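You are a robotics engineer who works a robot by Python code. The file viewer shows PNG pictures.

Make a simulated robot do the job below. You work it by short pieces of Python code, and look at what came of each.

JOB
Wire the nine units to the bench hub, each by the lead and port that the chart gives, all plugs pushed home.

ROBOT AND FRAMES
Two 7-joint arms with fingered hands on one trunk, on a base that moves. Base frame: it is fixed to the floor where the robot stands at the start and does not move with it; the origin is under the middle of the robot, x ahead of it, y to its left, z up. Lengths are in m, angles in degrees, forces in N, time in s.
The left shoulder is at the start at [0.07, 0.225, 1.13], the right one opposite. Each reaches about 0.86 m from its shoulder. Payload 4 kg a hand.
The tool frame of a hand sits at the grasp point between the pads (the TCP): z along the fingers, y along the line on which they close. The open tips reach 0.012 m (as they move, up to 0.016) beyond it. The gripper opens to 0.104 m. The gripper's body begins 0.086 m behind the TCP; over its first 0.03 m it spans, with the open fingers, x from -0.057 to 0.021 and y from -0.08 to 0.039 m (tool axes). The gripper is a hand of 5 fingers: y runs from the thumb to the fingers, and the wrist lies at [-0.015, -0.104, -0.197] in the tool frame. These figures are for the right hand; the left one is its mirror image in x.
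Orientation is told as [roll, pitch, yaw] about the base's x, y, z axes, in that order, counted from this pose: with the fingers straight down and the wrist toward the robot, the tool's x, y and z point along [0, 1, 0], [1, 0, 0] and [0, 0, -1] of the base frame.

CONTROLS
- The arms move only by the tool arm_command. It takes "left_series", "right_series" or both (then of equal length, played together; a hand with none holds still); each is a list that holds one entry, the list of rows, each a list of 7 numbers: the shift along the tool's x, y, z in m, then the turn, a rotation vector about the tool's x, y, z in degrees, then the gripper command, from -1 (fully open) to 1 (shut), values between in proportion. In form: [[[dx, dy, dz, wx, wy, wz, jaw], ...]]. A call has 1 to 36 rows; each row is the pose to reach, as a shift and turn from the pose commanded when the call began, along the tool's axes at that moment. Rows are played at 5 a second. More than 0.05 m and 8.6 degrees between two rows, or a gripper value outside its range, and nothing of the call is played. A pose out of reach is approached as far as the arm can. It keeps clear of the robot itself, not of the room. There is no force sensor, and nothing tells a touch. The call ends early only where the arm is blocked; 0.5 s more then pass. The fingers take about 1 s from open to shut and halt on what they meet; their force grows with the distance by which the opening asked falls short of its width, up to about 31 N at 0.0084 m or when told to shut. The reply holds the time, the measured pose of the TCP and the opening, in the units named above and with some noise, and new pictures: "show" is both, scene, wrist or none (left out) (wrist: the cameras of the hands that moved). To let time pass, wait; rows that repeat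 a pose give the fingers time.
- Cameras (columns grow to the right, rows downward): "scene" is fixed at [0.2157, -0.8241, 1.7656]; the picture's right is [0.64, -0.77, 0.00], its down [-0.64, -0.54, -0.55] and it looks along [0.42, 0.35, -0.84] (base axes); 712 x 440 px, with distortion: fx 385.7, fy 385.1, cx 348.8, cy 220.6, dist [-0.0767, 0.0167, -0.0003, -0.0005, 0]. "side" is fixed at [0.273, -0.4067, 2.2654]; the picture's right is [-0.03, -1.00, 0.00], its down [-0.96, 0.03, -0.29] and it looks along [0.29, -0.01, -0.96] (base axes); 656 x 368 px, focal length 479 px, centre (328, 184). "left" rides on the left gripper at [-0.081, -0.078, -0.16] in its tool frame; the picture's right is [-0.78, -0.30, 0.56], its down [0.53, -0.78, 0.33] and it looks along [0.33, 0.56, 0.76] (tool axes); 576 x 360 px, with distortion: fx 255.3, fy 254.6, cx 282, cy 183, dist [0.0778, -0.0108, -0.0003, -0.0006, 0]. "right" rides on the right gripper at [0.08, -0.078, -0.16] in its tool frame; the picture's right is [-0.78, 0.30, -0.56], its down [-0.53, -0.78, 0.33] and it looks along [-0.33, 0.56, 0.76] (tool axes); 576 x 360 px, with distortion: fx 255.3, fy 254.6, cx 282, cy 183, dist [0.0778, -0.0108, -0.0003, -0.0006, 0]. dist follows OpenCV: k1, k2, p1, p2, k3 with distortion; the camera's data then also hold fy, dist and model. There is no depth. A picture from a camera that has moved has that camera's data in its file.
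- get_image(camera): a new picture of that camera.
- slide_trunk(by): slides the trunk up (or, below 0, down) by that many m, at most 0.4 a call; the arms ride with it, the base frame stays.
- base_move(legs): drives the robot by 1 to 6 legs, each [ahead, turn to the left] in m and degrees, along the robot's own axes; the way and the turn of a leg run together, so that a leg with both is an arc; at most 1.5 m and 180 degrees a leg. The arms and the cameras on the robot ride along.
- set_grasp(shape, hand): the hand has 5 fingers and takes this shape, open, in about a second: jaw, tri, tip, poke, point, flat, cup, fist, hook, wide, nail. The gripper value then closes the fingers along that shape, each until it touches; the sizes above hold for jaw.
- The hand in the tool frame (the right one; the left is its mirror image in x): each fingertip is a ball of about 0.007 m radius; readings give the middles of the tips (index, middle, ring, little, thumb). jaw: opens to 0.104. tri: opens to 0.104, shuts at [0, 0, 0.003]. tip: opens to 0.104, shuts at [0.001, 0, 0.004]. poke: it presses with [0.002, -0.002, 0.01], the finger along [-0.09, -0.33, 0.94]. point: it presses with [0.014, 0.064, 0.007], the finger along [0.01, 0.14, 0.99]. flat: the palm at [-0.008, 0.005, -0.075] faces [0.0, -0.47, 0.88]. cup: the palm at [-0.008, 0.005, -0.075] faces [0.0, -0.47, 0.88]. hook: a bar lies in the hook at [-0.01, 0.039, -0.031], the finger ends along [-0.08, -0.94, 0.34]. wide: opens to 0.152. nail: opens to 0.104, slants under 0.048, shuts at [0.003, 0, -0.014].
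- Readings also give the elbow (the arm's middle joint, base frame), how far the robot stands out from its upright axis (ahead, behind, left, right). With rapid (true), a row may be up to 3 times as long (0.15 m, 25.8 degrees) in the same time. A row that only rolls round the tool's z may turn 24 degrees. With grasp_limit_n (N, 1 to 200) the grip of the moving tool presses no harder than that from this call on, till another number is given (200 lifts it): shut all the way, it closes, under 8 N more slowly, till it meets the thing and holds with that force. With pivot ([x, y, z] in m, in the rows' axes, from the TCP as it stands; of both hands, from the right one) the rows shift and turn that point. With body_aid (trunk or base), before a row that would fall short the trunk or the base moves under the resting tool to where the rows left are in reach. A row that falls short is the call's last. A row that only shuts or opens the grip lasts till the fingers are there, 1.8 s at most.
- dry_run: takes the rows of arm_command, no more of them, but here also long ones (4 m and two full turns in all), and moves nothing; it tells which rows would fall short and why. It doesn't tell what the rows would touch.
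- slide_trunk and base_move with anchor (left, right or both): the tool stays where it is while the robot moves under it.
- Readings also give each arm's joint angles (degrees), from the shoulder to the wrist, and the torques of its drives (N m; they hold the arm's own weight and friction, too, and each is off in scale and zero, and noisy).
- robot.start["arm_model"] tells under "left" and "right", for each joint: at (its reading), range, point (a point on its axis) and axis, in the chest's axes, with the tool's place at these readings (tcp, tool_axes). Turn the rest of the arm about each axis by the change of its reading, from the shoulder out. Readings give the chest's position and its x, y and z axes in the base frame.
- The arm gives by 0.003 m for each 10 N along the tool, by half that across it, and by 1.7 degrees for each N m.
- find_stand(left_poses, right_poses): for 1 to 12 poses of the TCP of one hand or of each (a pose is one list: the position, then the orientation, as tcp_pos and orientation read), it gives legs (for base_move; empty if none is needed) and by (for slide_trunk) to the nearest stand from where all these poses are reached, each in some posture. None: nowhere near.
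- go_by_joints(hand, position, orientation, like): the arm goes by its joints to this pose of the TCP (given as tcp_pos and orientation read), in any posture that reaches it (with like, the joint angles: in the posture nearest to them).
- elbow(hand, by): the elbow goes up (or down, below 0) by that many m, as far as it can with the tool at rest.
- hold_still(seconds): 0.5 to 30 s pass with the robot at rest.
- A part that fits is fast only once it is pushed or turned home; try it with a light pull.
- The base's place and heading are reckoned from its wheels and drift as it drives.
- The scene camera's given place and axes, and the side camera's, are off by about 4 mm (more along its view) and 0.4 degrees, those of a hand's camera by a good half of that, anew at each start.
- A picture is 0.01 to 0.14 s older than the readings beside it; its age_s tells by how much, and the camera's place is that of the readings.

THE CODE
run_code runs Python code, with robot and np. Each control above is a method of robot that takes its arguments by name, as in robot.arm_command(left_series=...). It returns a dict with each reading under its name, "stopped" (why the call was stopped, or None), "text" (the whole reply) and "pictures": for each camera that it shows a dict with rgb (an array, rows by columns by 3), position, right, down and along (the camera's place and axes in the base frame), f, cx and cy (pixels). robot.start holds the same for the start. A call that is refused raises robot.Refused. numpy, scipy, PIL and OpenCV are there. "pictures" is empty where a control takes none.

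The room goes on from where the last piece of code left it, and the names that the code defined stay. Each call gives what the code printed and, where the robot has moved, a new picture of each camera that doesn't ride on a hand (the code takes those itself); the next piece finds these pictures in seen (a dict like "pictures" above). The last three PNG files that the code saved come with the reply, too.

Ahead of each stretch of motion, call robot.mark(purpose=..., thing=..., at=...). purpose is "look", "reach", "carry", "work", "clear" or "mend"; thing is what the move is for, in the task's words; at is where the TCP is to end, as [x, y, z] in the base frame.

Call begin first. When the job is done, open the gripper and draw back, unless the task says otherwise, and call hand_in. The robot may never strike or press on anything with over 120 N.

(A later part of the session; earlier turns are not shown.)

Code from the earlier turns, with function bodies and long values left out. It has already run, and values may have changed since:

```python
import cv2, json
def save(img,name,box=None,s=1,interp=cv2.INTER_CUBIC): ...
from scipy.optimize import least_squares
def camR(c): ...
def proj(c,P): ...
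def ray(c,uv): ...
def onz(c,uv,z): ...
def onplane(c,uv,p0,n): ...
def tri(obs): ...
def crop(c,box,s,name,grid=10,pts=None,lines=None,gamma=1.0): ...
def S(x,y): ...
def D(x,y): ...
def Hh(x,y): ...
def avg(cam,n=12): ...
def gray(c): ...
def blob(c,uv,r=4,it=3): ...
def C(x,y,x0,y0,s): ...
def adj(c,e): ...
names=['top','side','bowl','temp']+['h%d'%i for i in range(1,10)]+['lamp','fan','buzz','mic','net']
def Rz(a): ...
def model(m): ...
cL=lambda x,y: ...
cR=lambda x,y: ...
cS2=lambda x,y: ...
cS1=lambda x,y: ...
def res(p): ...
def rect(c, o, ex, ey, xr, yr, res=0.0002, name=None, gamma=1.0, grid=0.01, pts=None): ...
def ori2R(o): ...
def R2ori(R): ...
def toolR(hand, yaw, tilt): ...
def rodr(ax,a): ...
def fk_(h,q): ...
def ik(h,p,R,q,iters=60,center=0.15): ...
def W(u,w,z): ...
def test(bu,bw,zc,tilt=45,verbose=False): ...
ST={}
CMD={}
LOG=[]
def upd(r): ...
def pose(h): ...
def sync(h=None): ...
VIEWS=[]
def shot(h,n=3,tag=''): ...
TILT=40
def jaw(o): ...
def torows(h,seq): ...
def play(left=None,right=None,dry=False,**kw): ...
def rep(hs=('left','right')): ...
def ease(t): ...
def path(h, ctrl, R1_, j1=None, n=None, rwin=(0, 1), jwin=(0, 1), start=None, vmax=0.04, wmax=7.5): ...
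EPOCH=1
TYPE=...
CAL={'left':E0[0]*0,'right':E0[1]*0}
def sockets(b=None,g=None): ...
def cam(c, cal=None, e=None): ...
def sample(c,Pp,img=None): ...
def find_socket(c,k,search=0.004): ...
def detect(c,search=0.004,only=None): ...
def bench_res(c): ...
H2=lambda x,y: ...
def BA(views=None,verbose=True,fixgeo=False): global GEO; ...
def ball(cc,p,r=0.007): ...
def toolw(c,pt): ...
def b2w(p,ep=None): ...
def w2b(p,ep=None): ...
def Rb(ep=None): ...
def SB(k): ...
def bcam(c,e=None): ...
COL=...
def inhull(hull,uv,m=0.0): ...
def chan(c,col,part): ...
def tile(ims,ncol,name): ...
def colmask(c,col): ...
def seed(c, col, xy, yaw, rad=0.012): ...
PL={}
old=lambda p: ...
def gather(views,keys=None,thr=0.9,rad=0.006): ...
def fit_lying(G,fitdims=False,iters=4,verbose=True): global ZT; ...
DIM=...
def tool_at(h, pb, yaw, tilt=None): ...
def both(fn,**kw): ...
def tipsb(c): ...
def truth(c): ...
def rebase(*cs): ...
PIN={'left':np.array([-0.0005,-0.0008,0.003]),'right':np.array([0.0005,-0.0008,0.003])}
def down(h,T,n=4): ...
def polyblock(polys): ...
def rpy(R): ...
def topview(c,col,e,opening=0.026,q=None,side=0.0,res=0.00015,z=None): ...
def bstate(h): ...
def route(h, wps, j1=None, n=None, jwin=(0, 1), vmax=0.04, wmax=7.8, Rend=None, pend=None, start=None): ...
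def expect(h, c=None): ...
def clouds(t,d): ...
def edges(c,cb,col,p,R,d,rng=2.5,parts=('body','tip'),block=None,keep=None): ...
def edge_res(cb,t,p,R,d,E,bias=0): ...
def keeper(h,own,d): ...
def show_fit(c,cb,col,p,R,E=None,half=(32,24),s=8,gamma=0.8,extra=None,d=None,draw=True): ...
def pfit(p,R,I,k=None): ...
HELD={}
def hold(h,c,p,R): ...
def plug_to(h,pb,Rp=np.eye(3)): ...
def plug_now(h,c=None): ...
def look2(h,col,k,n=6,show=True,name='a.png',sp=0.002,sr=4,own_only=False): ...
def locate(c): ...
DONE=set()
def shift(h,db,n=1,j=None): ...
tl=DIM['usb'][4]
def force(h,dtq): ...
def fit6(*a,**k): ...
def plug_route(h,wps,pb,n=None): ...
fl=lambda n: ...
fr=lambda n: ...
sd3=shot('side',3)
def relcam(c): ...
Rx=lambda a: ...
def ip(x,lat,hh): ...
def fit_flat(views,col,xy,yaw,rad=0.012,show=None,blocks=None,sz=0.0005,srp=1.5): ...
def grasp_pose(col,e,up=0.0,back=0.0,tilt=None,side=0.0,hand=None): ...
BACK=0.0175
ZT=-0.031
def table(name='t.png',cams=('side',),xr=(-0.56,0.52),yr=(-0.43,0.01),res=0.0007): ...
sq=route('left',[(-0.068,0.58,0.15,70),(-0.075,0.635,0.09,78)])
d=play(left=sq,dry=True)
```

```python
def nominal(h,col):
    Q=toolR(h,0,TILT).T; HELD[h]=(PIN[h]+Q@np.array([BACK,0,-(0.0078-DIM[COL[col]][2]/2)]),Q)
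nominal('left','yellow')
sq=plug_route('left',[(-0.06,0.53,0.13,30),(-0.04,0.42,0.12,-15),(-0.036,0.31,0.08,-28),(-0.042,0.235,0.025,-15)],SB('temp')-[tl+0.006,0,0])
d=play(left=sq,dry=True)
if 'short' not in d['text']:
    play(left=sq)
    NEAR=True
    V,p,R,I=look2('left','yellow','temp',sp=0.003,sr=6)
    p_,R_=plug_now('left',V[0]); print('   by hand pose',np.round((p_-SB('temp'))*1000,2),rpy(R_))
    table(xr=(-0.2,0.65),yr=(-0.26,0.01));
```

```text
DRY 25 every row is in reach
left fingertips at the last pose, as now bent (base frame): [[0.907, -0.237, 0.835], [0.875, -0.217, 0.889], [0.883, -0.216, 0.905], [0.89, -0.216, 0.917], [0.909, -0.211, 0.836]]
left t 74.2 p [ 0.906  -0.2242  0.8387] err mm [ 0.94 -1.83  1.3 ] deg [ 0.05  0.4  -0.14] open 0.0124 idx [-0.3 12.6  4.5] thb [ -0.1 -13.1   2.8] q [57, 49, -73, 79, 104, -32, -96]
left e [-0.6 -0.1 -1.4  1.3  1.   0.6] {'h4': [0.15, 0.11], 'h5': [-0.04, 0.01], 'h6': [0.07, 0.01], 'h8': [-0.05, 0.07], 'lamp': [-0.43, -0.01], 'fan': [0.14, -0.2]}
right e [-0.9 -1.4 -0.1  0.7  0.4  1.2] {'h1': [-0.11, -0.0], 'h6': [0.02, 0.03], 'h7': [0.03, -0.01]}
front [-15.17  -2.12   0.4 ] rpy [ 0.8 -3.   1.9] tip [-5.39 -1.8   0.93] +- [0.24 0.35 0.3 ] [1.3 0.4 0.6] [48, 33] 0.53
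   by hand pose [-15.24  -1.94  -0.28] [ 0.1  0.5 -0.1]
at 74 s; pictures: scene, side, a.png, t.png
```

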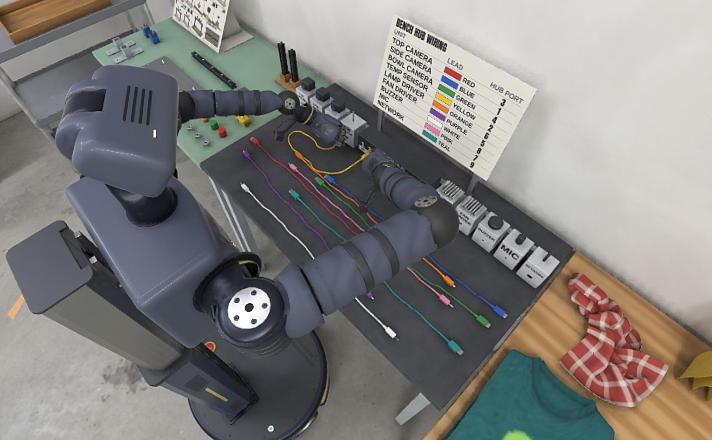

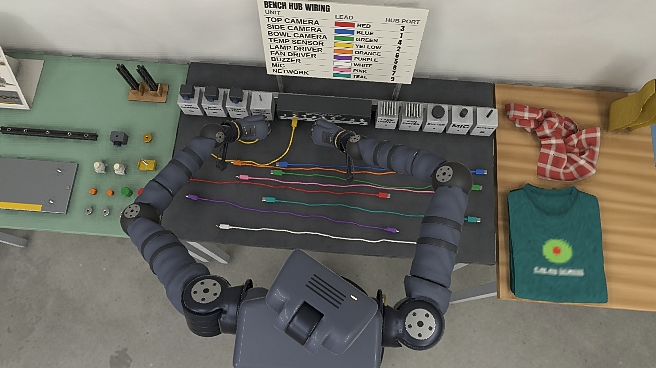

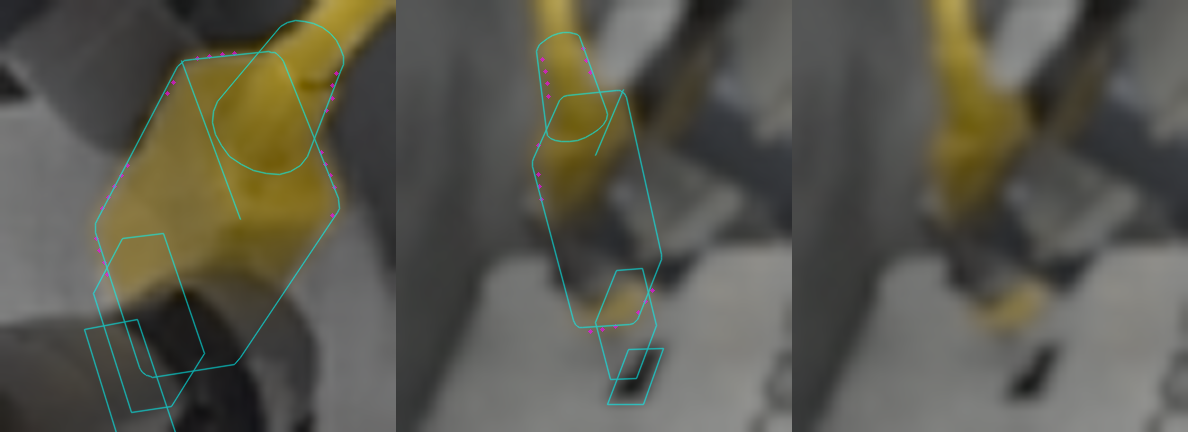

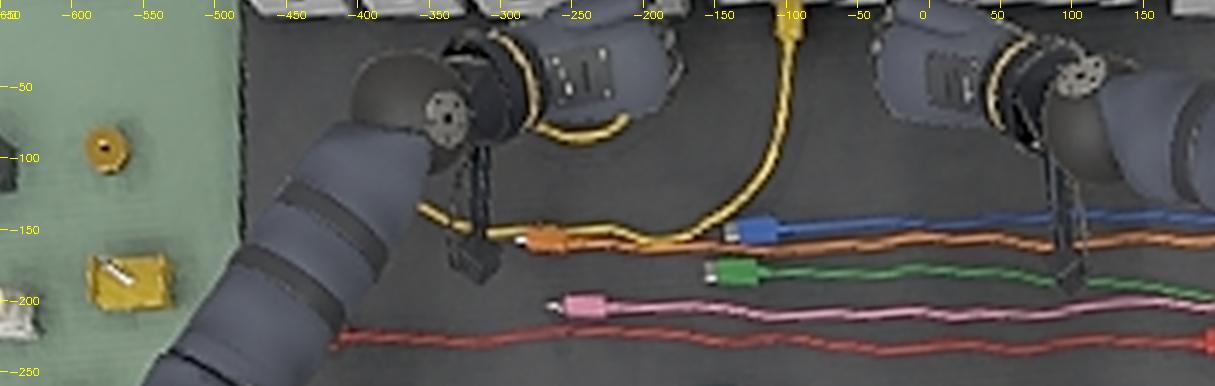

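```python
RES=0.00025
def face_patch(c,ctr,ay,az,cb=None):
    cb=bcam(c) if cb is None else cb
    A,Bv=np.meshgrid(np.arange(round(ay[0]/RES),round(ay[1]/RES)+1)*RES,np.arange(round(az[0]/RES),round(az[1]/RES)+1)*RES)
    P_=np.array(ctr)+np.stack([0*A,A,Bv],-1); u=proj(cb,P_.reshape(-1,3)).astype(np.float32)
    c.setdefault('cache',{})
    if 'g' not in c['cache']: c['cache']['g']=gray(c).astype(np.float32)
    ok=((u[:,0]>1)&(u[:,0]<574)&(u[:,1]>1)&(u[:,1]<358)).reshape(A.shape)
    return cv2.remap(c['cache']['g'],u[:,0].reshape(A.shape),u[:,1].reshape(A.shape),cv2.INTER_CUBIC),ok
def pxsize(cb,p):
    u=proj(cb,[p,p+[0,0.001,0],p+[0,0,0.001]]); return 1/np.linalg.svd(u[1:]-u[0])[1][-1]
def spots(k):
    if k[0]=='h' and len(k)==2: return [(0.0,0.0175,0.007,0.009)]
    return [(y,z,0.007,0.007) for y in(-0.019,-0.0065,0.0065,0.019) for z in(0.024,0.038)]
def ncc(Ib,T):
    m=cv2.matchTemplate(Ib,T,cv2.TM_CCOEFF_NORMED); iy,ix=np.unravel_index(m.argmax(),m.shape)
    if min(iy,ix)==0 or iy==m.shape[0]-1 or ix==m.shape[1]-1: return 0,0,0
    f=lambda a,b,c_:0.5*(a-c_)/(a-2*b+c_)
    return m[iy,ix],(ix+f(*m[iy,ix-1:ix+2])-(m.shape[1]-1)/2)*RES,(iy+f(*m[iy-1:iy+2,ix])-(m.shape[0]-1)/2)*RES
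MARK={}
def build_marks():
    MARK.clear()
    for k in names:
        vs=[]
        for c in VIEWS:
            if c['epoch']==EPOCH and c['hand'] in CAL and k in c.get('obs',{}):
                cb=bcam(c); o=onplane(cb,c['obs'][k],SB(k),np.array([1.,0,0]))[0]
                if np.linalg.norm(o-SB(k))<0.0006: vs.append((pxsize(cb,SB(k)),c,cb,o))
        vs.sort(key=lambda v:v[0]); u=[]
        for v in vs:
            if v[0]<2.6 and all(np.linalg.norm(v[2]['position']-w[2]['position'])>0.008 for w in u): u.append(v)
        for j,(y,z,hy,hz) in enumerate(spots(k)):
            Ps=[]
            for ps,c,cb,o in u[:8]:
                T,ok=face_patch(c,o+[0,y,z],(-hy,hy),(-hz,hz),cb); Tb,_=face_patch(c,o+[0,y,z],(-hy-.0012,hy+.0012),(-hz-.0012,hz+.0012),cb)
                if ok.all() and T.std()>7: Ps.append((ps,T,Tb))
            for a,(ps,T,_) in enumerate(Ps):
                ms=[]
                for b,(p2,T2,Tb) in enumerate(Ps):
                    if b==a: continue
                    Tt=cv2.GaussianBlur(T,(0,0),max(0.3,0.6*np.sqrt(max(p2*p2-ps*ps,0))/0.25)); m=ncc(Tb,Tt)
                    if m[0]>0.85 and np.hypot(m[1],m[2])<0.0006: ms.append((m[1],m[2],1/p2**2))
                if ms:
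                    ms=np.array(ms+[(0,0,1/ps**2)]); d=(ms[:,:2]*ms[:,2:]).sum(0)/ms[:,2].sum()
                    MARK[k,j]=dict(off=np.array([0,y+d[0],z+d[1]]),T=T,ps=ps,h=(hy,hz)); break
    print({k:sum(1 for a in MARK if a[0]==k) for k in names})
def find_marks(c,search=0.0025,thr=0.88):
    cb=bcam(c); out={}
    for (k,j),m in MARK.items():
        p=SB(k)+m['off']; v=p-cb['position']
        if v@cb['along']<0.55*np.linalg.norm(v): continue
        ps=pxsize(cb,p)
        if ps>3.0: continue
        hy,hz=m['h']; Ib,ok=face_patch(c,p,(-hy-search,hy+search),(-hz-search,hz+search),cb)
        if not ok.all(): continue
        T=cv2.GaussianBlur(m['T'],(0,0),max(0.3,0.6*np.sqrt(max(ps*ps-m['ps']**2,0))/0.25)); s_,dy,dz=ncc(Ib,T)
        if s_>thr: out[k,j]=proj(cb,p+[0,dy,dz])[0]
    return out
def locate(c,quiet=False):
    def solve():
        P_=np.array([b2w(SB(k)) for k in c['obs']]+[b2w(SB(k[0])+MARK[k]['off']) for k in c['marks']]); U=np.array(list(c['obs'].values())+list(c['marks'].values()))
        if not len(U): return np.zeros(6),np.zeros((0,2))
        w=np.array([0.13]*len(c['obs'])+[0.2]*len(c['marks']))[:,None]
        def f(e):
            r=((proj(cam(c,e=e),P_)-U)/w).ravel()
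            return np.concatenate([np.sign(r)*1.5*np.sqrt(np.log1p((r/1.5)**2)) if len(U)>2 and f.rob else r,e[:3]/0.0007,e[3:]/0.0028])
        f.rob=False; e=least_squares(f,np.zeros(6),x_scale=1e-3).x; f.rob=True; e=least_squares(f,e,x_scale=1e-3).x
        return e,proj(cam(c,e=e),P_)-U
    c.setdefault('obs',{}); c['marks']={}; c['e'],r=solve(); c['marks']=find_marks(c); c['e'],r=solve()
    if not quiet: print(c['hand'],'e',np.round(c['e']*1000,1),'sockets',list(c['obs']),'marks',sorted({k[0] for k in c['marks']}),len(c['marks']),'rms px',np.round(np.sqrt(np.mean(r**2)),2) if len(r) else None)
Ef=BA()
build_marks()
for c in V: locate(c)
p,R=plug_now('left',V[0]); p,R,I=fit6(V,'yellow',p,R,h='left',sp=0.003,sr=6); pfit(p,R,I,'temp')
ims=[cv2.resize(np.clip(m['T'][::-1,::-1],0,255).astype(np.uint8),(70,70))[...,None].repeat(3,2) for m in MARK.values()]; tile(ims,16,'e.png')
crop(V[0],(200,150,400,360),4,'f.png',gamma=0.7,pts=list(V[0]['marks'].values())+[proj(bcam(V[0]),SB('temp')+[0,0.0065,a])[0] for a in(-.0026,.0026)]);
```

```text
views 44 rms 0.64
left [-0.25  1.66  3.13 -1.23  2.19  0.86] +- [0.74 0.33 0.81 0.97 1.19 0.99]
right [-4.94  2.5   3.5   1.61 -3.03  1.88] +- [0.73 0.36 0.81 0.98 1.17 0.95]
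geo [ 30.96  78.04 200.83 202.92   0.01  -0.03]
bench 0 [ 0.9183 -0.408   0.8316 -6.3138] +- [0.0007 0.0007 0.001  0.1056]
bench 1 [ 0.9153 -0.425   0.8316 -6.8785] +- [0.0003 0.0003 0.001  0.0525]
{'top': 0, 'side': 5, 'bowl': 8, 'temp': 8, 'h1': 1, 'h2': 0, 'h3': 1, 'h4': 1, 'h5': 1, 'h6': 0, 'h7': 0, 'h8': 0, 'h9': 0, 'lamp': 8, 'fan': 8, 'buzz': 8, 'mic': 0, 'net': 0}
left e [-0.4 -0.1 -1.5  0.5  0.5 -0.1] sockets ['h4', 'h5', 'h6', 'h8', 'lamp', 'fan'] marks ['h4', 'h5'] 2 rms px 0.08
right e [-0.8 -0.8  0.  -0.2 -0.3  0.2] sockets ['h1', 'h6', 'h7'] marks ['h1', 'h4', 'h5', 'temp'] 8 rms px 0.17
front [-15.05  -2.14   0.28] rpy [ 1.2 -3.1  1.8] tip [-5.27 -1.84  0.81] +- [0.24 0.35 0.3 ] [1.3 0.4 0.6] [48, 34] 0.54
at 74 s; pictures: e.png, f.png
```

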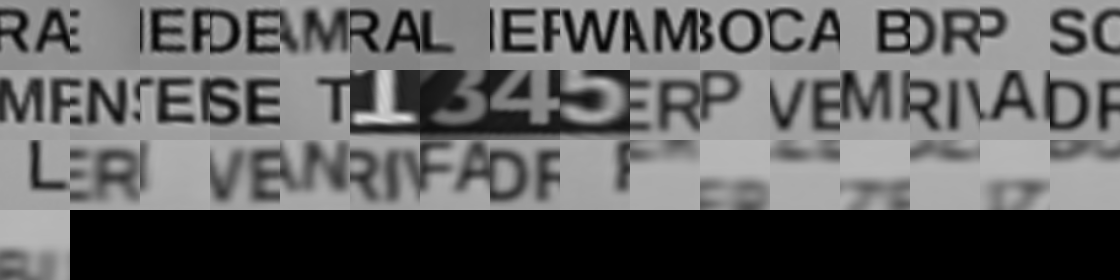

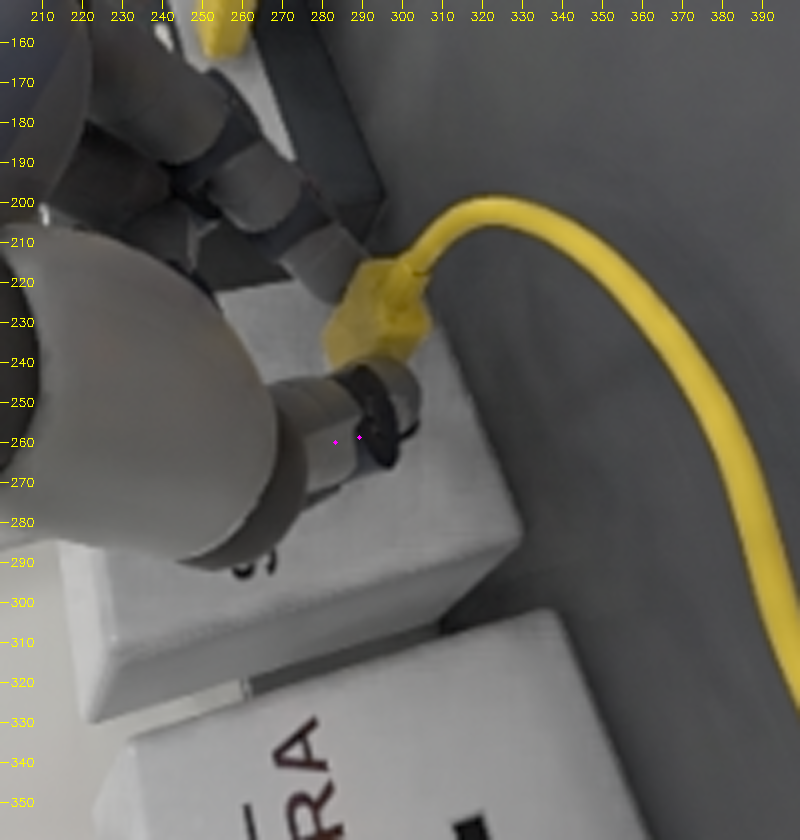

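```python
def spots(k):
    if k[0]=='h' and len(k)==2: return [(0.0,0.0185,0.007,0.009),(0.0,0.014,0.007,0.005),(0.0,0.023,0.007,0.005)]
    return [(y,z,0.0055,0.007) for y in(-0.024,-0.016,-0.006,0.006,0.016,0.024) for z in(0.024,0.031,0.038)]
build_marks()
_fm=find_marks
def find_marks(c,search=0.0025,thr=0.88):
    o=_fm(c,0.0013,thr); o2=_fm(c,search,thr) if len(o)<4 else {}
    o2.update(o); return o2
for c in V: locate(c)
p,R=plug_now('left',V[0]); p,R,I=fit6(V,'yellow',p,R,h='left',sp=0.003,sr=6); pfit(p,R,I,'temp')
cb=bcam(V[0])
for j in range(9):
    if ('bowl',j) in MARK:
        m=MARK['bowl',j]; Ib,ok=face_patch(V[0],SB('bowl')+m['off'],(-0.008,0.008),(-0.0095,0.0095),cb); print(j,ok.mean(),ncc(Ib,m['T']),pxsize(cb,SB('bowl')))
```

```text
{'top': 0, 'side': 10, 'bowl': 17, 'temp': 16, 'h1': 3, 'h2': 0, 'h3': 3, 'h4': 3, 'h5': 3, 'h6': 0, 'h7': 0, 'h8': 0, 'h9': 0, 'lamp': 18, 'fan': 16, 'buzz': 18, 'mic': 0, 'net': 0}
left e [-0.2 -0.6 -1.7 -0.1  0.4 -0.3] sockets ['h4', 'h5', 'h6', 'h8', 'lamp', 'fan'] marks ['bowl', 'h4', 'h5'] 8 rms px 0.09
right e [-1.  -0.7  0.1 -1.  -0.4 -1. ] sockets ['h1', 'h6', 'h7'] marks ['h1', 'h4', 'h5', 'temp'] 20 rms px 0.18
front [-15.22  -2.36   0.19] rpy [ 1.  -2.9  1.7] tip [-5.44 -2.07  0.69] +- [0.24 0.35 0.29] [1.3 0.4 0.6] [47, 34] 0.55
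0 1.0 (np.float32(0.9585678), np.float64(1.784813962876797e-05), np.float64(2.9607513919472695e-05)) 0.6872128153872736
1 0.9992007992007992 (np.float32(0.8829635), np.float64(-7.263254374265671e-06), np.float64(1.2473044916987419e-05)) 0.6872128153872736
3 0.7792207792207793 (np.float32(0.87700516), np.float64(-3.242523642256856e-06), np.float64(-1.986372284591198e-05)) 0.6872128153872736
4 0.6563436563436563 (np.float32(0.6137014), np.float64(-3.0064675956964493e-06), np.float64(-5.0569370388984684e-05)) 0.6872128153872736
5 0.5252747252747253 (np.float32(0.4501972), np.float64(-0.0005161089077591896), np.float64(-7.528279908001423e-06)) 0.6872128153872736
6 0.16183816183816183 (np.float32(0.11378523), np.float64(-5.952860414981842e-05), np.float64(0.0003948056548833847)) 0.6872128153872736
7 0.06333666333666334 (np.float32(0.09442225), np.float64(0.0007931965850293636), np.float64(0.0010807759016752243)) 0.6872128153872736
8 0.01018981018981019 (0, 0, 0) 0.6872128153872736
at 74 s; pictures: none, as the robot has not moved
```

```python
def align(h,k,V,p,R,gap=0.0018,n=3,roll=1.0):
    hold(h,V[0],p,R); t=DIM[TYPE[k]][4]; r=rpy(R)[0]
    Rp=Rx(r*(1-roll))
    T=plug_to(h,SB(k)+[-t-gap,BIAS[h],0],Rp)
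    robot.mark(purpose='carry',thing=THING,at=T[0].tolist())
    play(**{h:path(h,[T[0]],T[1],n=n)})
BIAS={'left':0.0003,'right':-0.0003}
THING='yellow lead to the TEMP SENSOR'
align('left','temp',V,p,R)
V,p,R,I=look2('left','yellow','temp',sp=0.002,sr=4)
p_,R_=plug_now('left',V[0]); print('   by hand pose',np.round((p_-SB('temp'))*1000,2),rpy(R_))
```

```text
left t 75.1 p [ 0.9106 -0.2203  0.8398] err mm [0.52 1.69 2.09] deg [ 0.05 -0.12  0.3 ] open 0.0124 idx [-0.3 12.6  4.5] thb [ -0.1 -13.1   2.8] q [58, 47, -71, 75, 108, -38, -100]
left e [-1.9 -0.8 -1.8 -0.   0.1 -1.9] sockets ['h4', 'h5', 'h6'] marks ['bowl', 'h4', 'h5'] 7 rms px 0.11
right e [-1.1 -0.6  0.1 -1.1 -0.6 -1.7] sockets ['top', 'h1', 'h6', 'h7'] marks ['h1', 'h4', 'h5', 'temp'] 19 rms px 0.19
front [-11.59   0.83   0.31] rpy [-0.4  0.1  0.5] tip [-1.79  0.92  0.29] +- [0.23 0.34 0.27] [1.2 0.4 0.5] [47, 36] 0.51
   by hand pose [-13.05   1.1    0.37] [ 0.1 -0.1  0.2]
at 75 s; pictures: scene, side, a.png
```

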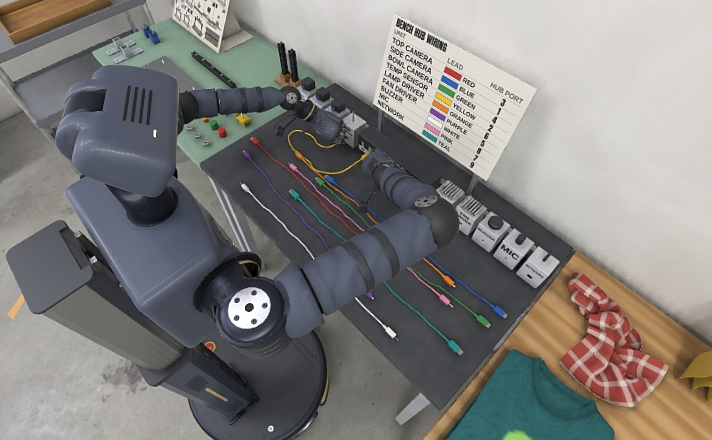

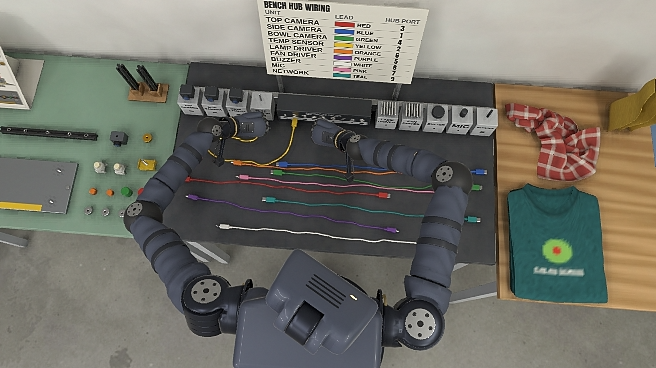

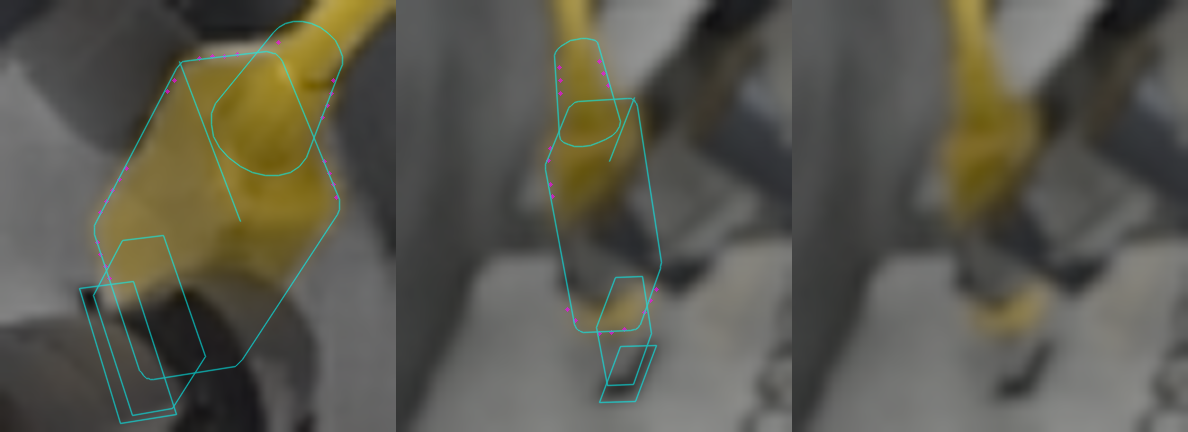

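```python
def enter(h,k,V,p,R,depth=0.0045):
    hold(h,V[0],p,R); t=DIM[TYPE[k]][4]; tip=p+R[:,0]*t-SB(k); d=np.array([0,BIAS[h],0])-tip*[0,1,1]
    p0,R0_,j=CMD[h]; x0=min(tip[0],-0.0003); xs=[max(x0,min(x0+0.0008,-0.0006)),0.0008,depth*0.6,depth]
    robot.mark(purpose='work',thing=THING,at=plug_to(h,SB(k))[0].tolist())
    play(**{h:[(p0+Rb()@(d+[x-tip[0],0,0]),R0_,j) for x in xs]})
    print('tilt',ST['chest axes'][2])
def report(h,k,V):
    p_,R_=plug_now(h,V[0]); pc,_=plug_now(h); print('   by hand pose',np.round((p_-SB(k))*1000,2),'commanded',np.round((pc-SB(k))*1000,2))
enter('left','temp',V,p,R)
V,p,R,I=look2('left','yellow','temp',sp=0.004,sr=5); report('left','temp',V)
```

```text
left t 76.4 p [ 0.9152 -0.2218  0.8394] err mm [0.32 0.65 1.65] deg [ 0.   -0.    0.11] open 0.0114 idx [-0.3 12.6  4.5] thb [ -0.1 -13.1   2.8] q [58, 46, -71, 73, 108, -38, -101]
tilt [-0.0002, 0.0002, 1.0]
left e [ 0.3  0.3 -1.5  1.4 -0.4  0.8] sockets ['h4', 'h5', 'h6', 'lamp', 'fan'] marks ['bowl', 'h4', 'h5'] 7 rms px 0.09
right e [-1.1 -0.6  0.2 -1.1 -0.5 -1.8] sockets ['top', 'h1', 'h6', 'h7'] marks ['h1', 'h4', 'h5', 'temp'] 17 rms px 0.2
front [-7.63  0.44 -0.13] rpy [-1.3 -0.5  0.6] tip [ 2.17  0.55 -0.04] +- [0.25 0.36 0.3 ] [1.3 0.4 0.5] [49, 31] 0.56
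   by hand pose [-4.78  1.34  0.15] commanded [-5.3   0.22  0.01]
at 76 s; pictures: scene, side, a.png
```

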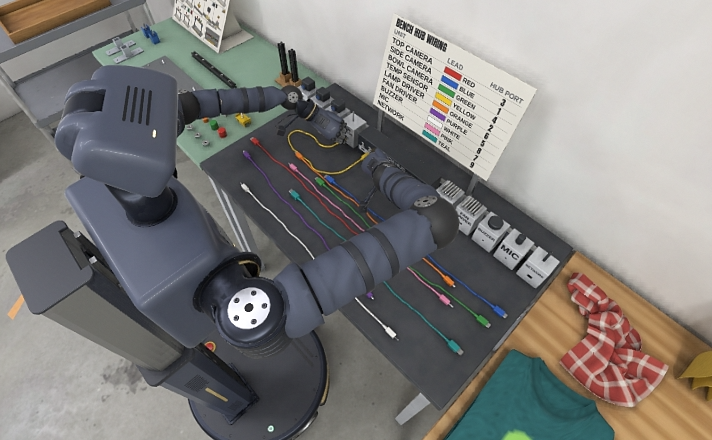

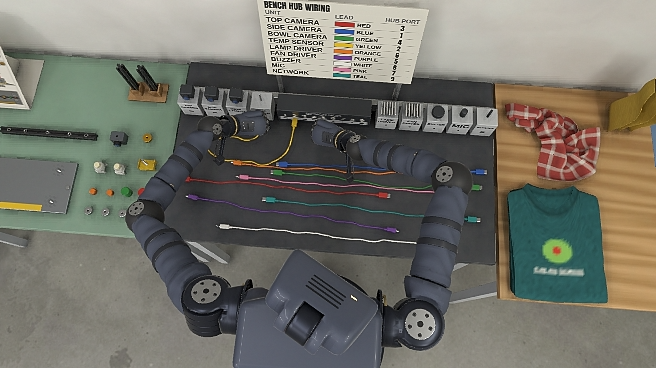

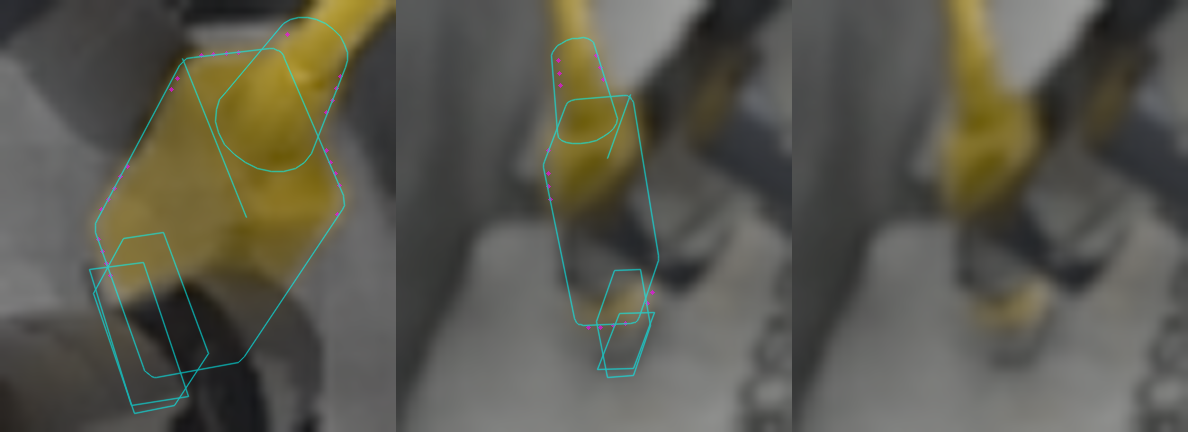

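```python
for l in LOG:
    if 42<l['clock']<51: print(l['clock'],l['chest axes'][0],l['chest position'])
def push(h,db,n,limit=None):
    p0,R0_,j=CMD[h]; kw={} if limit is None else dict(grasp_limit_n=limit)
    play(**{h:[(p0+Rb()@np.array(db)*(i+1)/n,R0_,j) for i in range(n)]},**kw); print('tilt',ST['chest axes'][2],ST['chest axes'][0])
push('left',[0.011,-0.001,-0.002],4,20)
V,p,R,I=look2('left','yellow','temp',sp=0.005,sr=5); report('left','temp',V)
```

```text
42.2 [0.9931, -0.1169, -0.0003] [0.2288, -0.3743, 1.1929]
42.9 [0.9931, -0.1169, -0.0002] [0.2287, -0.3739, 1.1928]
44.1 [0.9932, -0.1168, 0.0003] [0.2282, -0.3739, 1.1929]
45.2 [0.9931, -0.1169, 0.0018] [0.2274, -0.3733, 1.1918]
46.2 [0.9932, -0.1167, 0.002] [0.2274, -0.3732, 1.1918]
47.8 [0.9931, -0.1169, 0.0021] [0.2272, -0.373, 1.1918]
48.7 [0.9932, -0.1168, 0.0026] [0.2263, -0.3728, 1.1926]
50.0 [0.9931, -0.1169, -0.0011] [0.2294, -0.3722, 1.1914]
left t 77.5 p [ 0.9209 -0.223   0.8375] err mm [-4.79  1.76  1.75] deg [-0.24  0.44 -0.  ] open 0.0122 idx [-2.2 12.1  3.3] thb [ -1.5 -12.    2.8] q [58, 45, -70, 70, 109, -39, -102]
tilt [-0.0024, 0.0005, 1.0] [0.9932, -0.1162, 0.0024]
left e [ 0.5 -0.1 -1.3  0.9 -0.5  0.4] sockets ['h4', 'h5', 'h6', 'lamp', 'fan'] marks ['bowl', 'h4', 'h5'] 8 rms px 0.09
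right e [-0.6  0.5  0.6 -0.5 -2.4 -2.6] sockets ['top', 'side', 'h1', 'h6', 'h7'] marks ['h1', 'h4', 'h5', 'temp'] 12 rms px 0.16
front [-4.14  0.36 -0.46] rpy [ 2.4 -4.7  0.8] tip [5.62 0.51 0.34] +- [0.28 0.43 0.37] [1.5 0.5 0.6] [49, 27] 0.65
   by hand pose [ 1.21  0.35 -1.69] commanded [ 5.7  -0.78 -1.99]
at 77 s; pictures: scene, side, a.png
```

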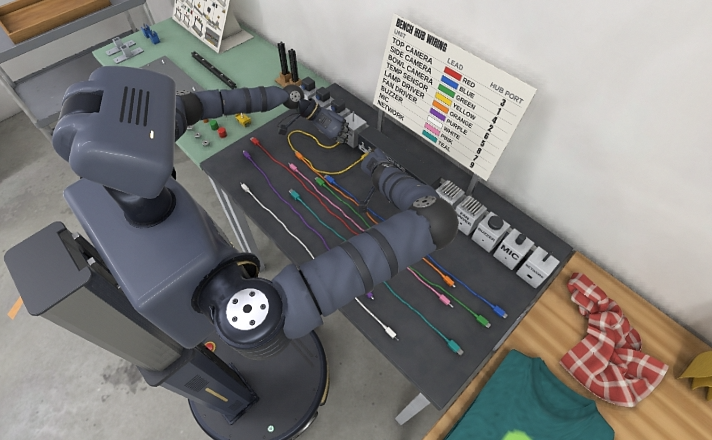

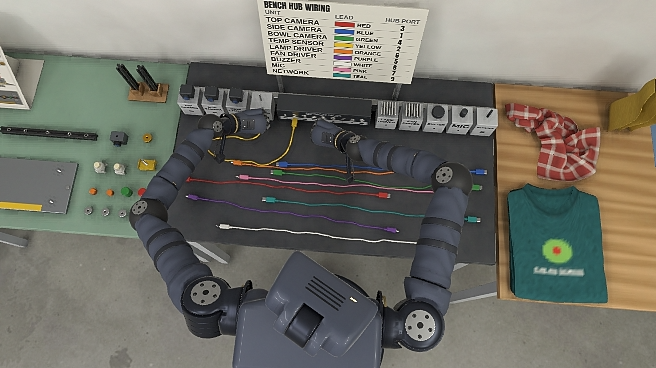

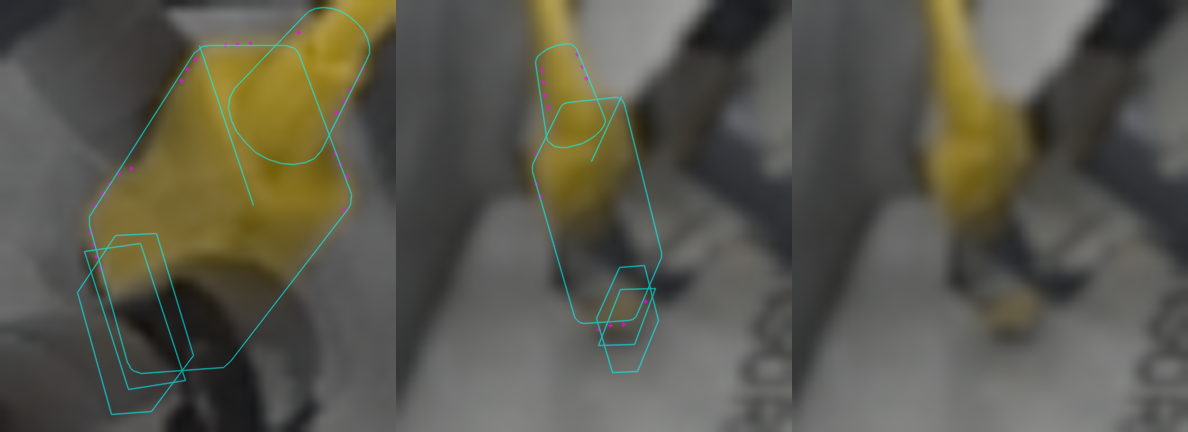

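```python
p0,R0_,j=CMD['left']
play(left=[(p0+Rb()@np.array(d),R0_,j) for d in([0.001,0,0.0016],[0.004,-0.0002,0.0016],[0.007,-0.0004,0.0013],[0.009,-0.0005,0.0011])]); print(ST['chest axes'][2])
V,p,R,I=look2('left','yellow','temp',sp=0.006,sr=5); report('left','temp',V)
```

```text
left t 78.6 p [ 0.928  -0.2239  0.8389] err mm [-6.56  2.44  2.05] deg [-0.15  0.32  0.  ] open 0.012 idx [-2.2 12.1  3.3] thb [ -2.8 -11.7   3.1] q [58, 43, -70, 68, 109, -41, -103]
[-0.0027, 0.0006, 1.0]
left e [ 0.3 -0.5 -0.4 -0.8 -1.1  1.1] sockets ['h1', 'h4', 'h5', 'h6', 'h7'] marks ['bowl', 'h4', 'h5'] 8 rms px 0.1
right e [-0.5  0.5  0.6 -0.5 -2.  -2.6] sockets ['top', 'side', 'h1', 'h6', 'h7'] marks ['h1', 'h4', 'h5', 'temp'] 12 rms px 0.2
front [-1.34  1.73  0.67] rpy [3.4 0.1 3.5] tip [8.44 2.33 0.65] +- [0.35 0.58 0.41] [1.2 0.5 0.9] [50, 18] 0.67
   by hand pose [ 8.2  -0.15  0.65] commanded [14.7  -1.28 -0.89]
at 79 s; pictures: scene, side, a.png
```

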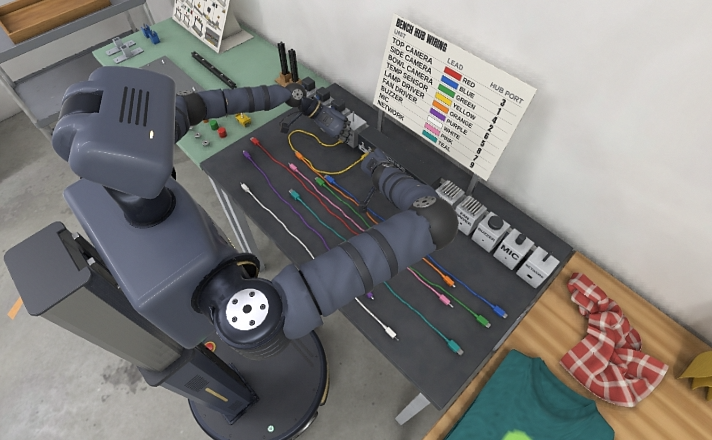

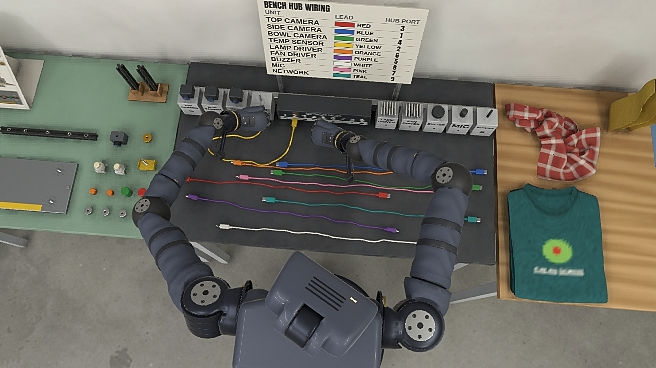

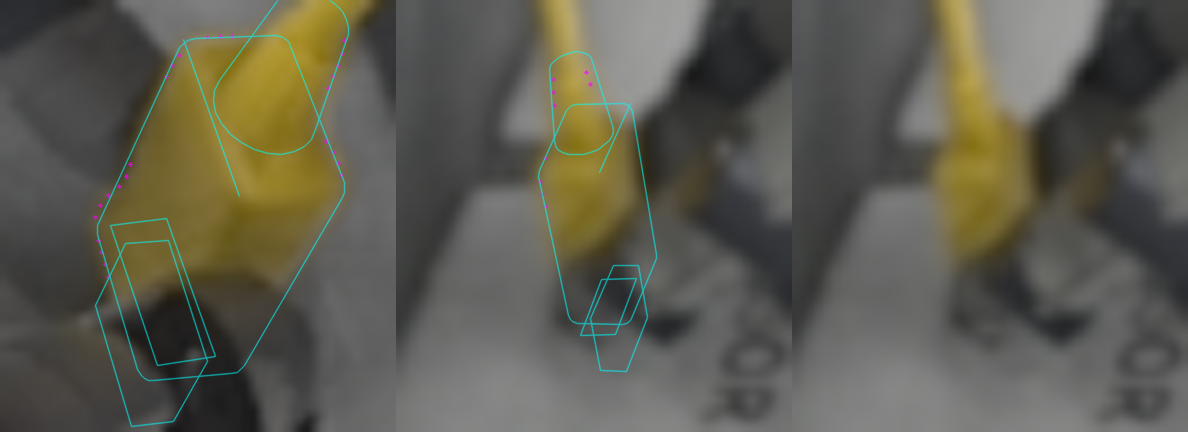

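```python
def release(h,V,op=0.024,back=0.003,side=0.0):
    tp,tR=truth(V[0]); R_=CMD[h][1]; q=tp+Rb()@np.array([-back,0,0])
    robot.mark(purpose='clear',thing=THING,at=q.tolist())
    sq=path(h,[q],R_,n=2); sq+=[(q+Rb()@np.array([0,side,0]),R_,jaw(op))]
    play(**{h:sq})
def seated(views,col,k,name='s.png',blocks=None):
    p,R,I=fit6(views,col,SB(k)-[0.0007,0,0],np.eye(3),sp=[0.003,0.0005,0.0005],sr=[1.5,2,2],blocks=blocks); pfit(p,R,I,k)
    kw=dict(half=(22,24),s=8,gamma=0.7)
    tile([show_fit(c,I['cbs'][i],col,p,R,I['E'][i],**kw) for i,c in enumerate(views)]+[show_fit(views[-1],I['cbs'][-1],col,p,R,draw=False,**kw)],3,name)
def both_views(n=4,tag='v'):
    out=[]
    for h in('left','right'):
        c=shot(h,n,tag); detect(c,0.003); [c['obs'].pop(k,None) for k in DONE]; locate(c); out.append(c)
    return out
release('left',V)
DONE.add('temp'); b=bstate('left')
play(left=route('left',[(b[0]-0.012,b[1],0.022,2),(-0.07,0.205,0.04,12)],n=4))
Lv,Rv=both_views()
seated([Lv,Rv],'yellow','temp')
table(xr=(-0.2,0.55),yr=(-0.26,0.01));
tile([crop(Lv,(0,0,576,360),1.6,None,grid=0,gamma=0.7)],1,'b.png')
```

```text
left t 80.3 p [ 0.9274 -0.2238  0.838 ] err mm [ 2.11  0.28 -0.46] deg [-0.11 -0.09  0.11] open 0.0246 idx [-1.6 18.5  4.3] thb [ -1.6 -19.8   4. ] q [58, 44, -69, 69, 109, -40, -103]
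left t 81.6 p [ 0.8717 -0.2125  0.8749] err mm [2.77 1.48 0.68] deg [-0.05 -0.51  0.08] open 0.0247 idx [ 0.8 18.2  4.5] thb [  0.5 -20.4   3. ] q [62, 58, -80, 98, 68, -26, -48]
left e [-0.3  1.2  0.1 -0.9  0.7 -1. ] sockets ['bowl', 'h1', 'h3', 'h4', 'h5', 'h7', 'h9'] marks ['bowl', 'h1', 'h4', 'h5', 'temp'] 22 rms px 0.09
right e [-2.1  0.4  0.2 -1.  -1.7 -0.5] sockets ['side', 'bowl', 'h1', 'h6', 'h7'] marks ['bowl', 'h1', 'h4', 'h5', 'temp'] 28 rms px 0.17
front [-0.62 -0.49  0.15] rpy [-3.3  0.6 -1.5] tip [ 9.18 -0.74  0.04] +- [0.25 0.2  0.19] [0.6 0.4 0.4] [69, 74] 0.68
at 82 s; pictures: scene, side, s.png, t.png, b.png
```

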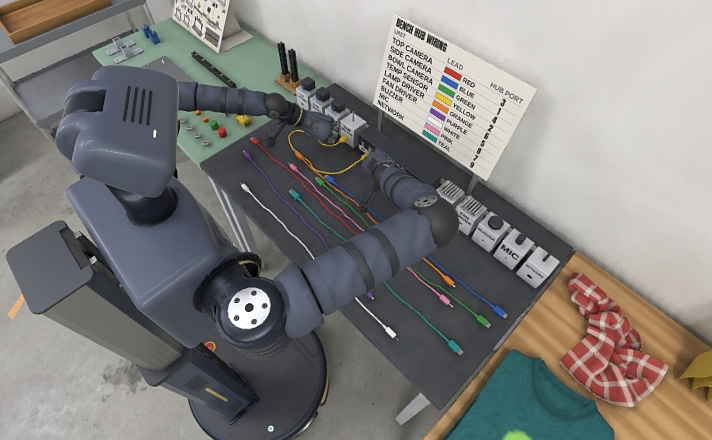

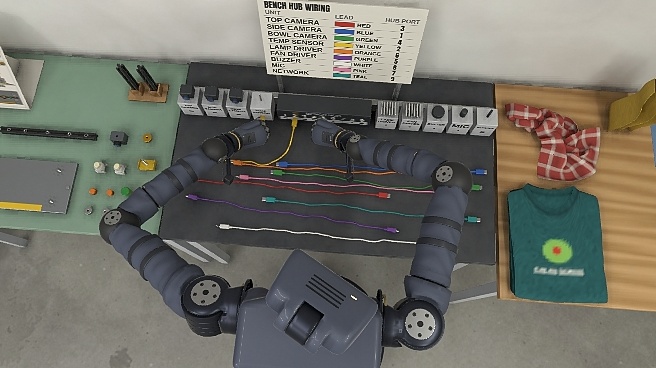

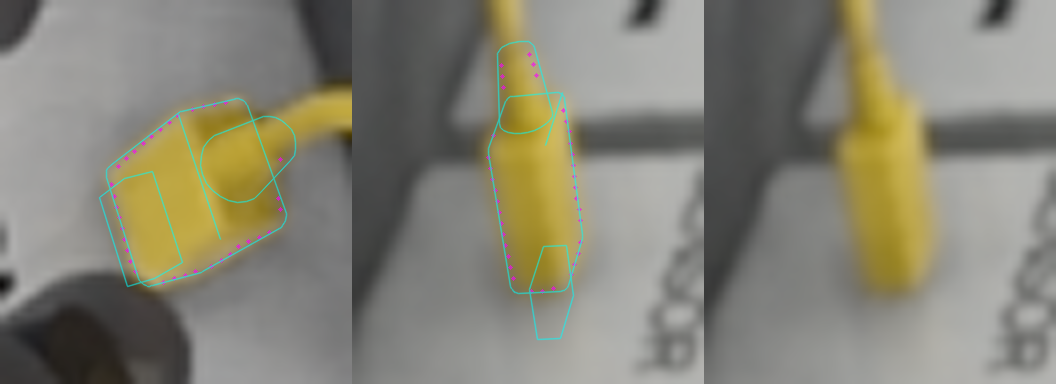

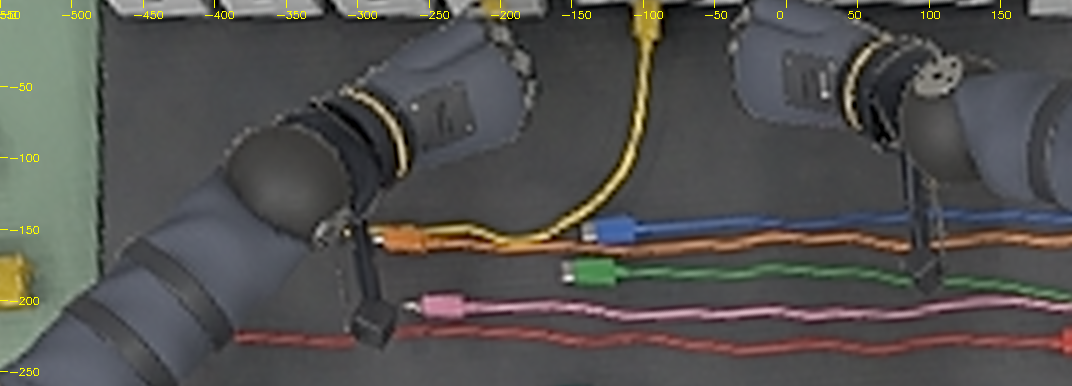

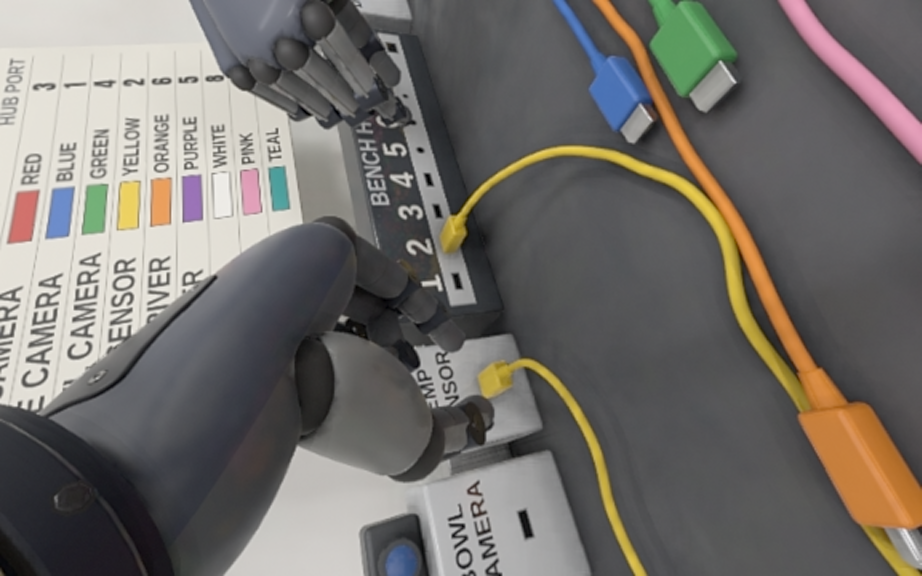

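```python
PL['blue','L'],im=fit_flat([Lv],'blue',[-0.150,0.132],90)
def side_fit(col,e,c=None,rad=0.012):
    if c is None: c=shot('side',3); VIEWS.pop()
    s_,pp,yw=seed(c,col,PL[col,e],PL[col,e][2],rad); print('side',col,e,round(float(s_),2),np.round(pp*1000,1),yw); return s_,pp
side_fit('blue','L'); s_,pp=side_fit('blue','R'); print(PL['blue','R'])
def to_wp(h,T):
    keep=CMD[h]; CMD[h]=[T[0],T[1],keep[2]]; e=bstate(h); CMD[h]=keep; return tuple(e)
def sync_routes(fl,fr):
    n=max(len(fl(None)),len(fr(None))); return dict(left=fl(n),right=fr(n))
rebase(Lv,Rv)
eR=to_wp('right',grasp_pose('blue','R',0.028)); PLs=PL['blue','L'].copy()
eL=(-0.155,0.085,0.012,90,TILT)
sq=sync_routes(lambda n:route('left',[(-0.11,0.17,0.06,45),eL],j1=jaw(0.028),n=n),lambda n:route('right',[(-0.08,-0.2,0.06,-35),(eR[0],eR[1]+0.03,0.03,-80),eR],j1=jaw(0.028),n=n))
d=play(**sq,dry=True)
if 'short' not in d['text']:
    robot.mark(purpose='reach',thing='blue lead, both plugs',at=sq['right'][-1][0].tolist())
    play(**sq,grasp_limit_n=14)
    Lv,Rv=both_views(tag='hov')
    tile([crop(c,(0,0,576,360),1.6,None,grid=0,gamma=0.7) for c in (Lv,Rv)],1,'b.png')
```

```text
blue 0.93 front [-152.14  132.04  -27.43] rpy [-1.4 -0.3 93.9] tip [-152.82  141.81  -27.38] +- [0.34 0.36 0.49] [1.  0.6 0.4] [113] 0.74
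side blue L 0.88 [-151.5  130.8  -26.1] 93.9
side blue R 0.92 [-127.6 -525.7  -26.1] -88.23382820494568
[ -0.1273  -0.5211 -88.2338]
DRY 16 every row is in reach
left fingertips at the last pose, as now bent (base frame): [[0.79, -0.325, 0.844], [0.764, -0.348, 0.889], [0.762, -0.341, 0.905], [0.761, -0.336, 0.917], [0.751, -0.321, 0.844]]
right fingertips at the last pose, as now bent (base frame): [[0.749, -0.913, 0.835], [0.729, -0.884, 0.88], [0.725, -0.892, 0.897], [0.724, -0.895, 0.909], [0.711, -0.909, 0.836]]
left t 85.3 p [ 0.7721 -0.3261  0.8466] err mm [-0.15 -2.47  0.38] deg [-0.09  0.11  0.18] open 0.0278 idx [-0.1 21.1  3.7] thb [  0.3 -20.5   3.3] q [47, 13, -70, 95, -4, -112, 41]
right t 85.3 p [ 0.7306 -0.9078  0.838 ] err mm [1.55 0.35 0.98] deg [-0.23 -0.38  0.11] open 0.0276 idx [ 0.2 19.9  4.2] thb [  0.1 -21.    3.2] q [87, 62, -122, 99, 21, -62, 58]
left e [-0.9  0.3 -0.  -1.3 -0.4  2.5] sockets ['h3', 'h4', 'h5'] marks ['h1', 'h4', 'h5'] 9 rms px 0.34
right e [-0.6 -0.3  0.6 -0.1 -1.1 -1.7] sockets ['mic', 'net'] marks [] 0 rms px 0.04
at 85 s; pictures: scene, side, b.png
```

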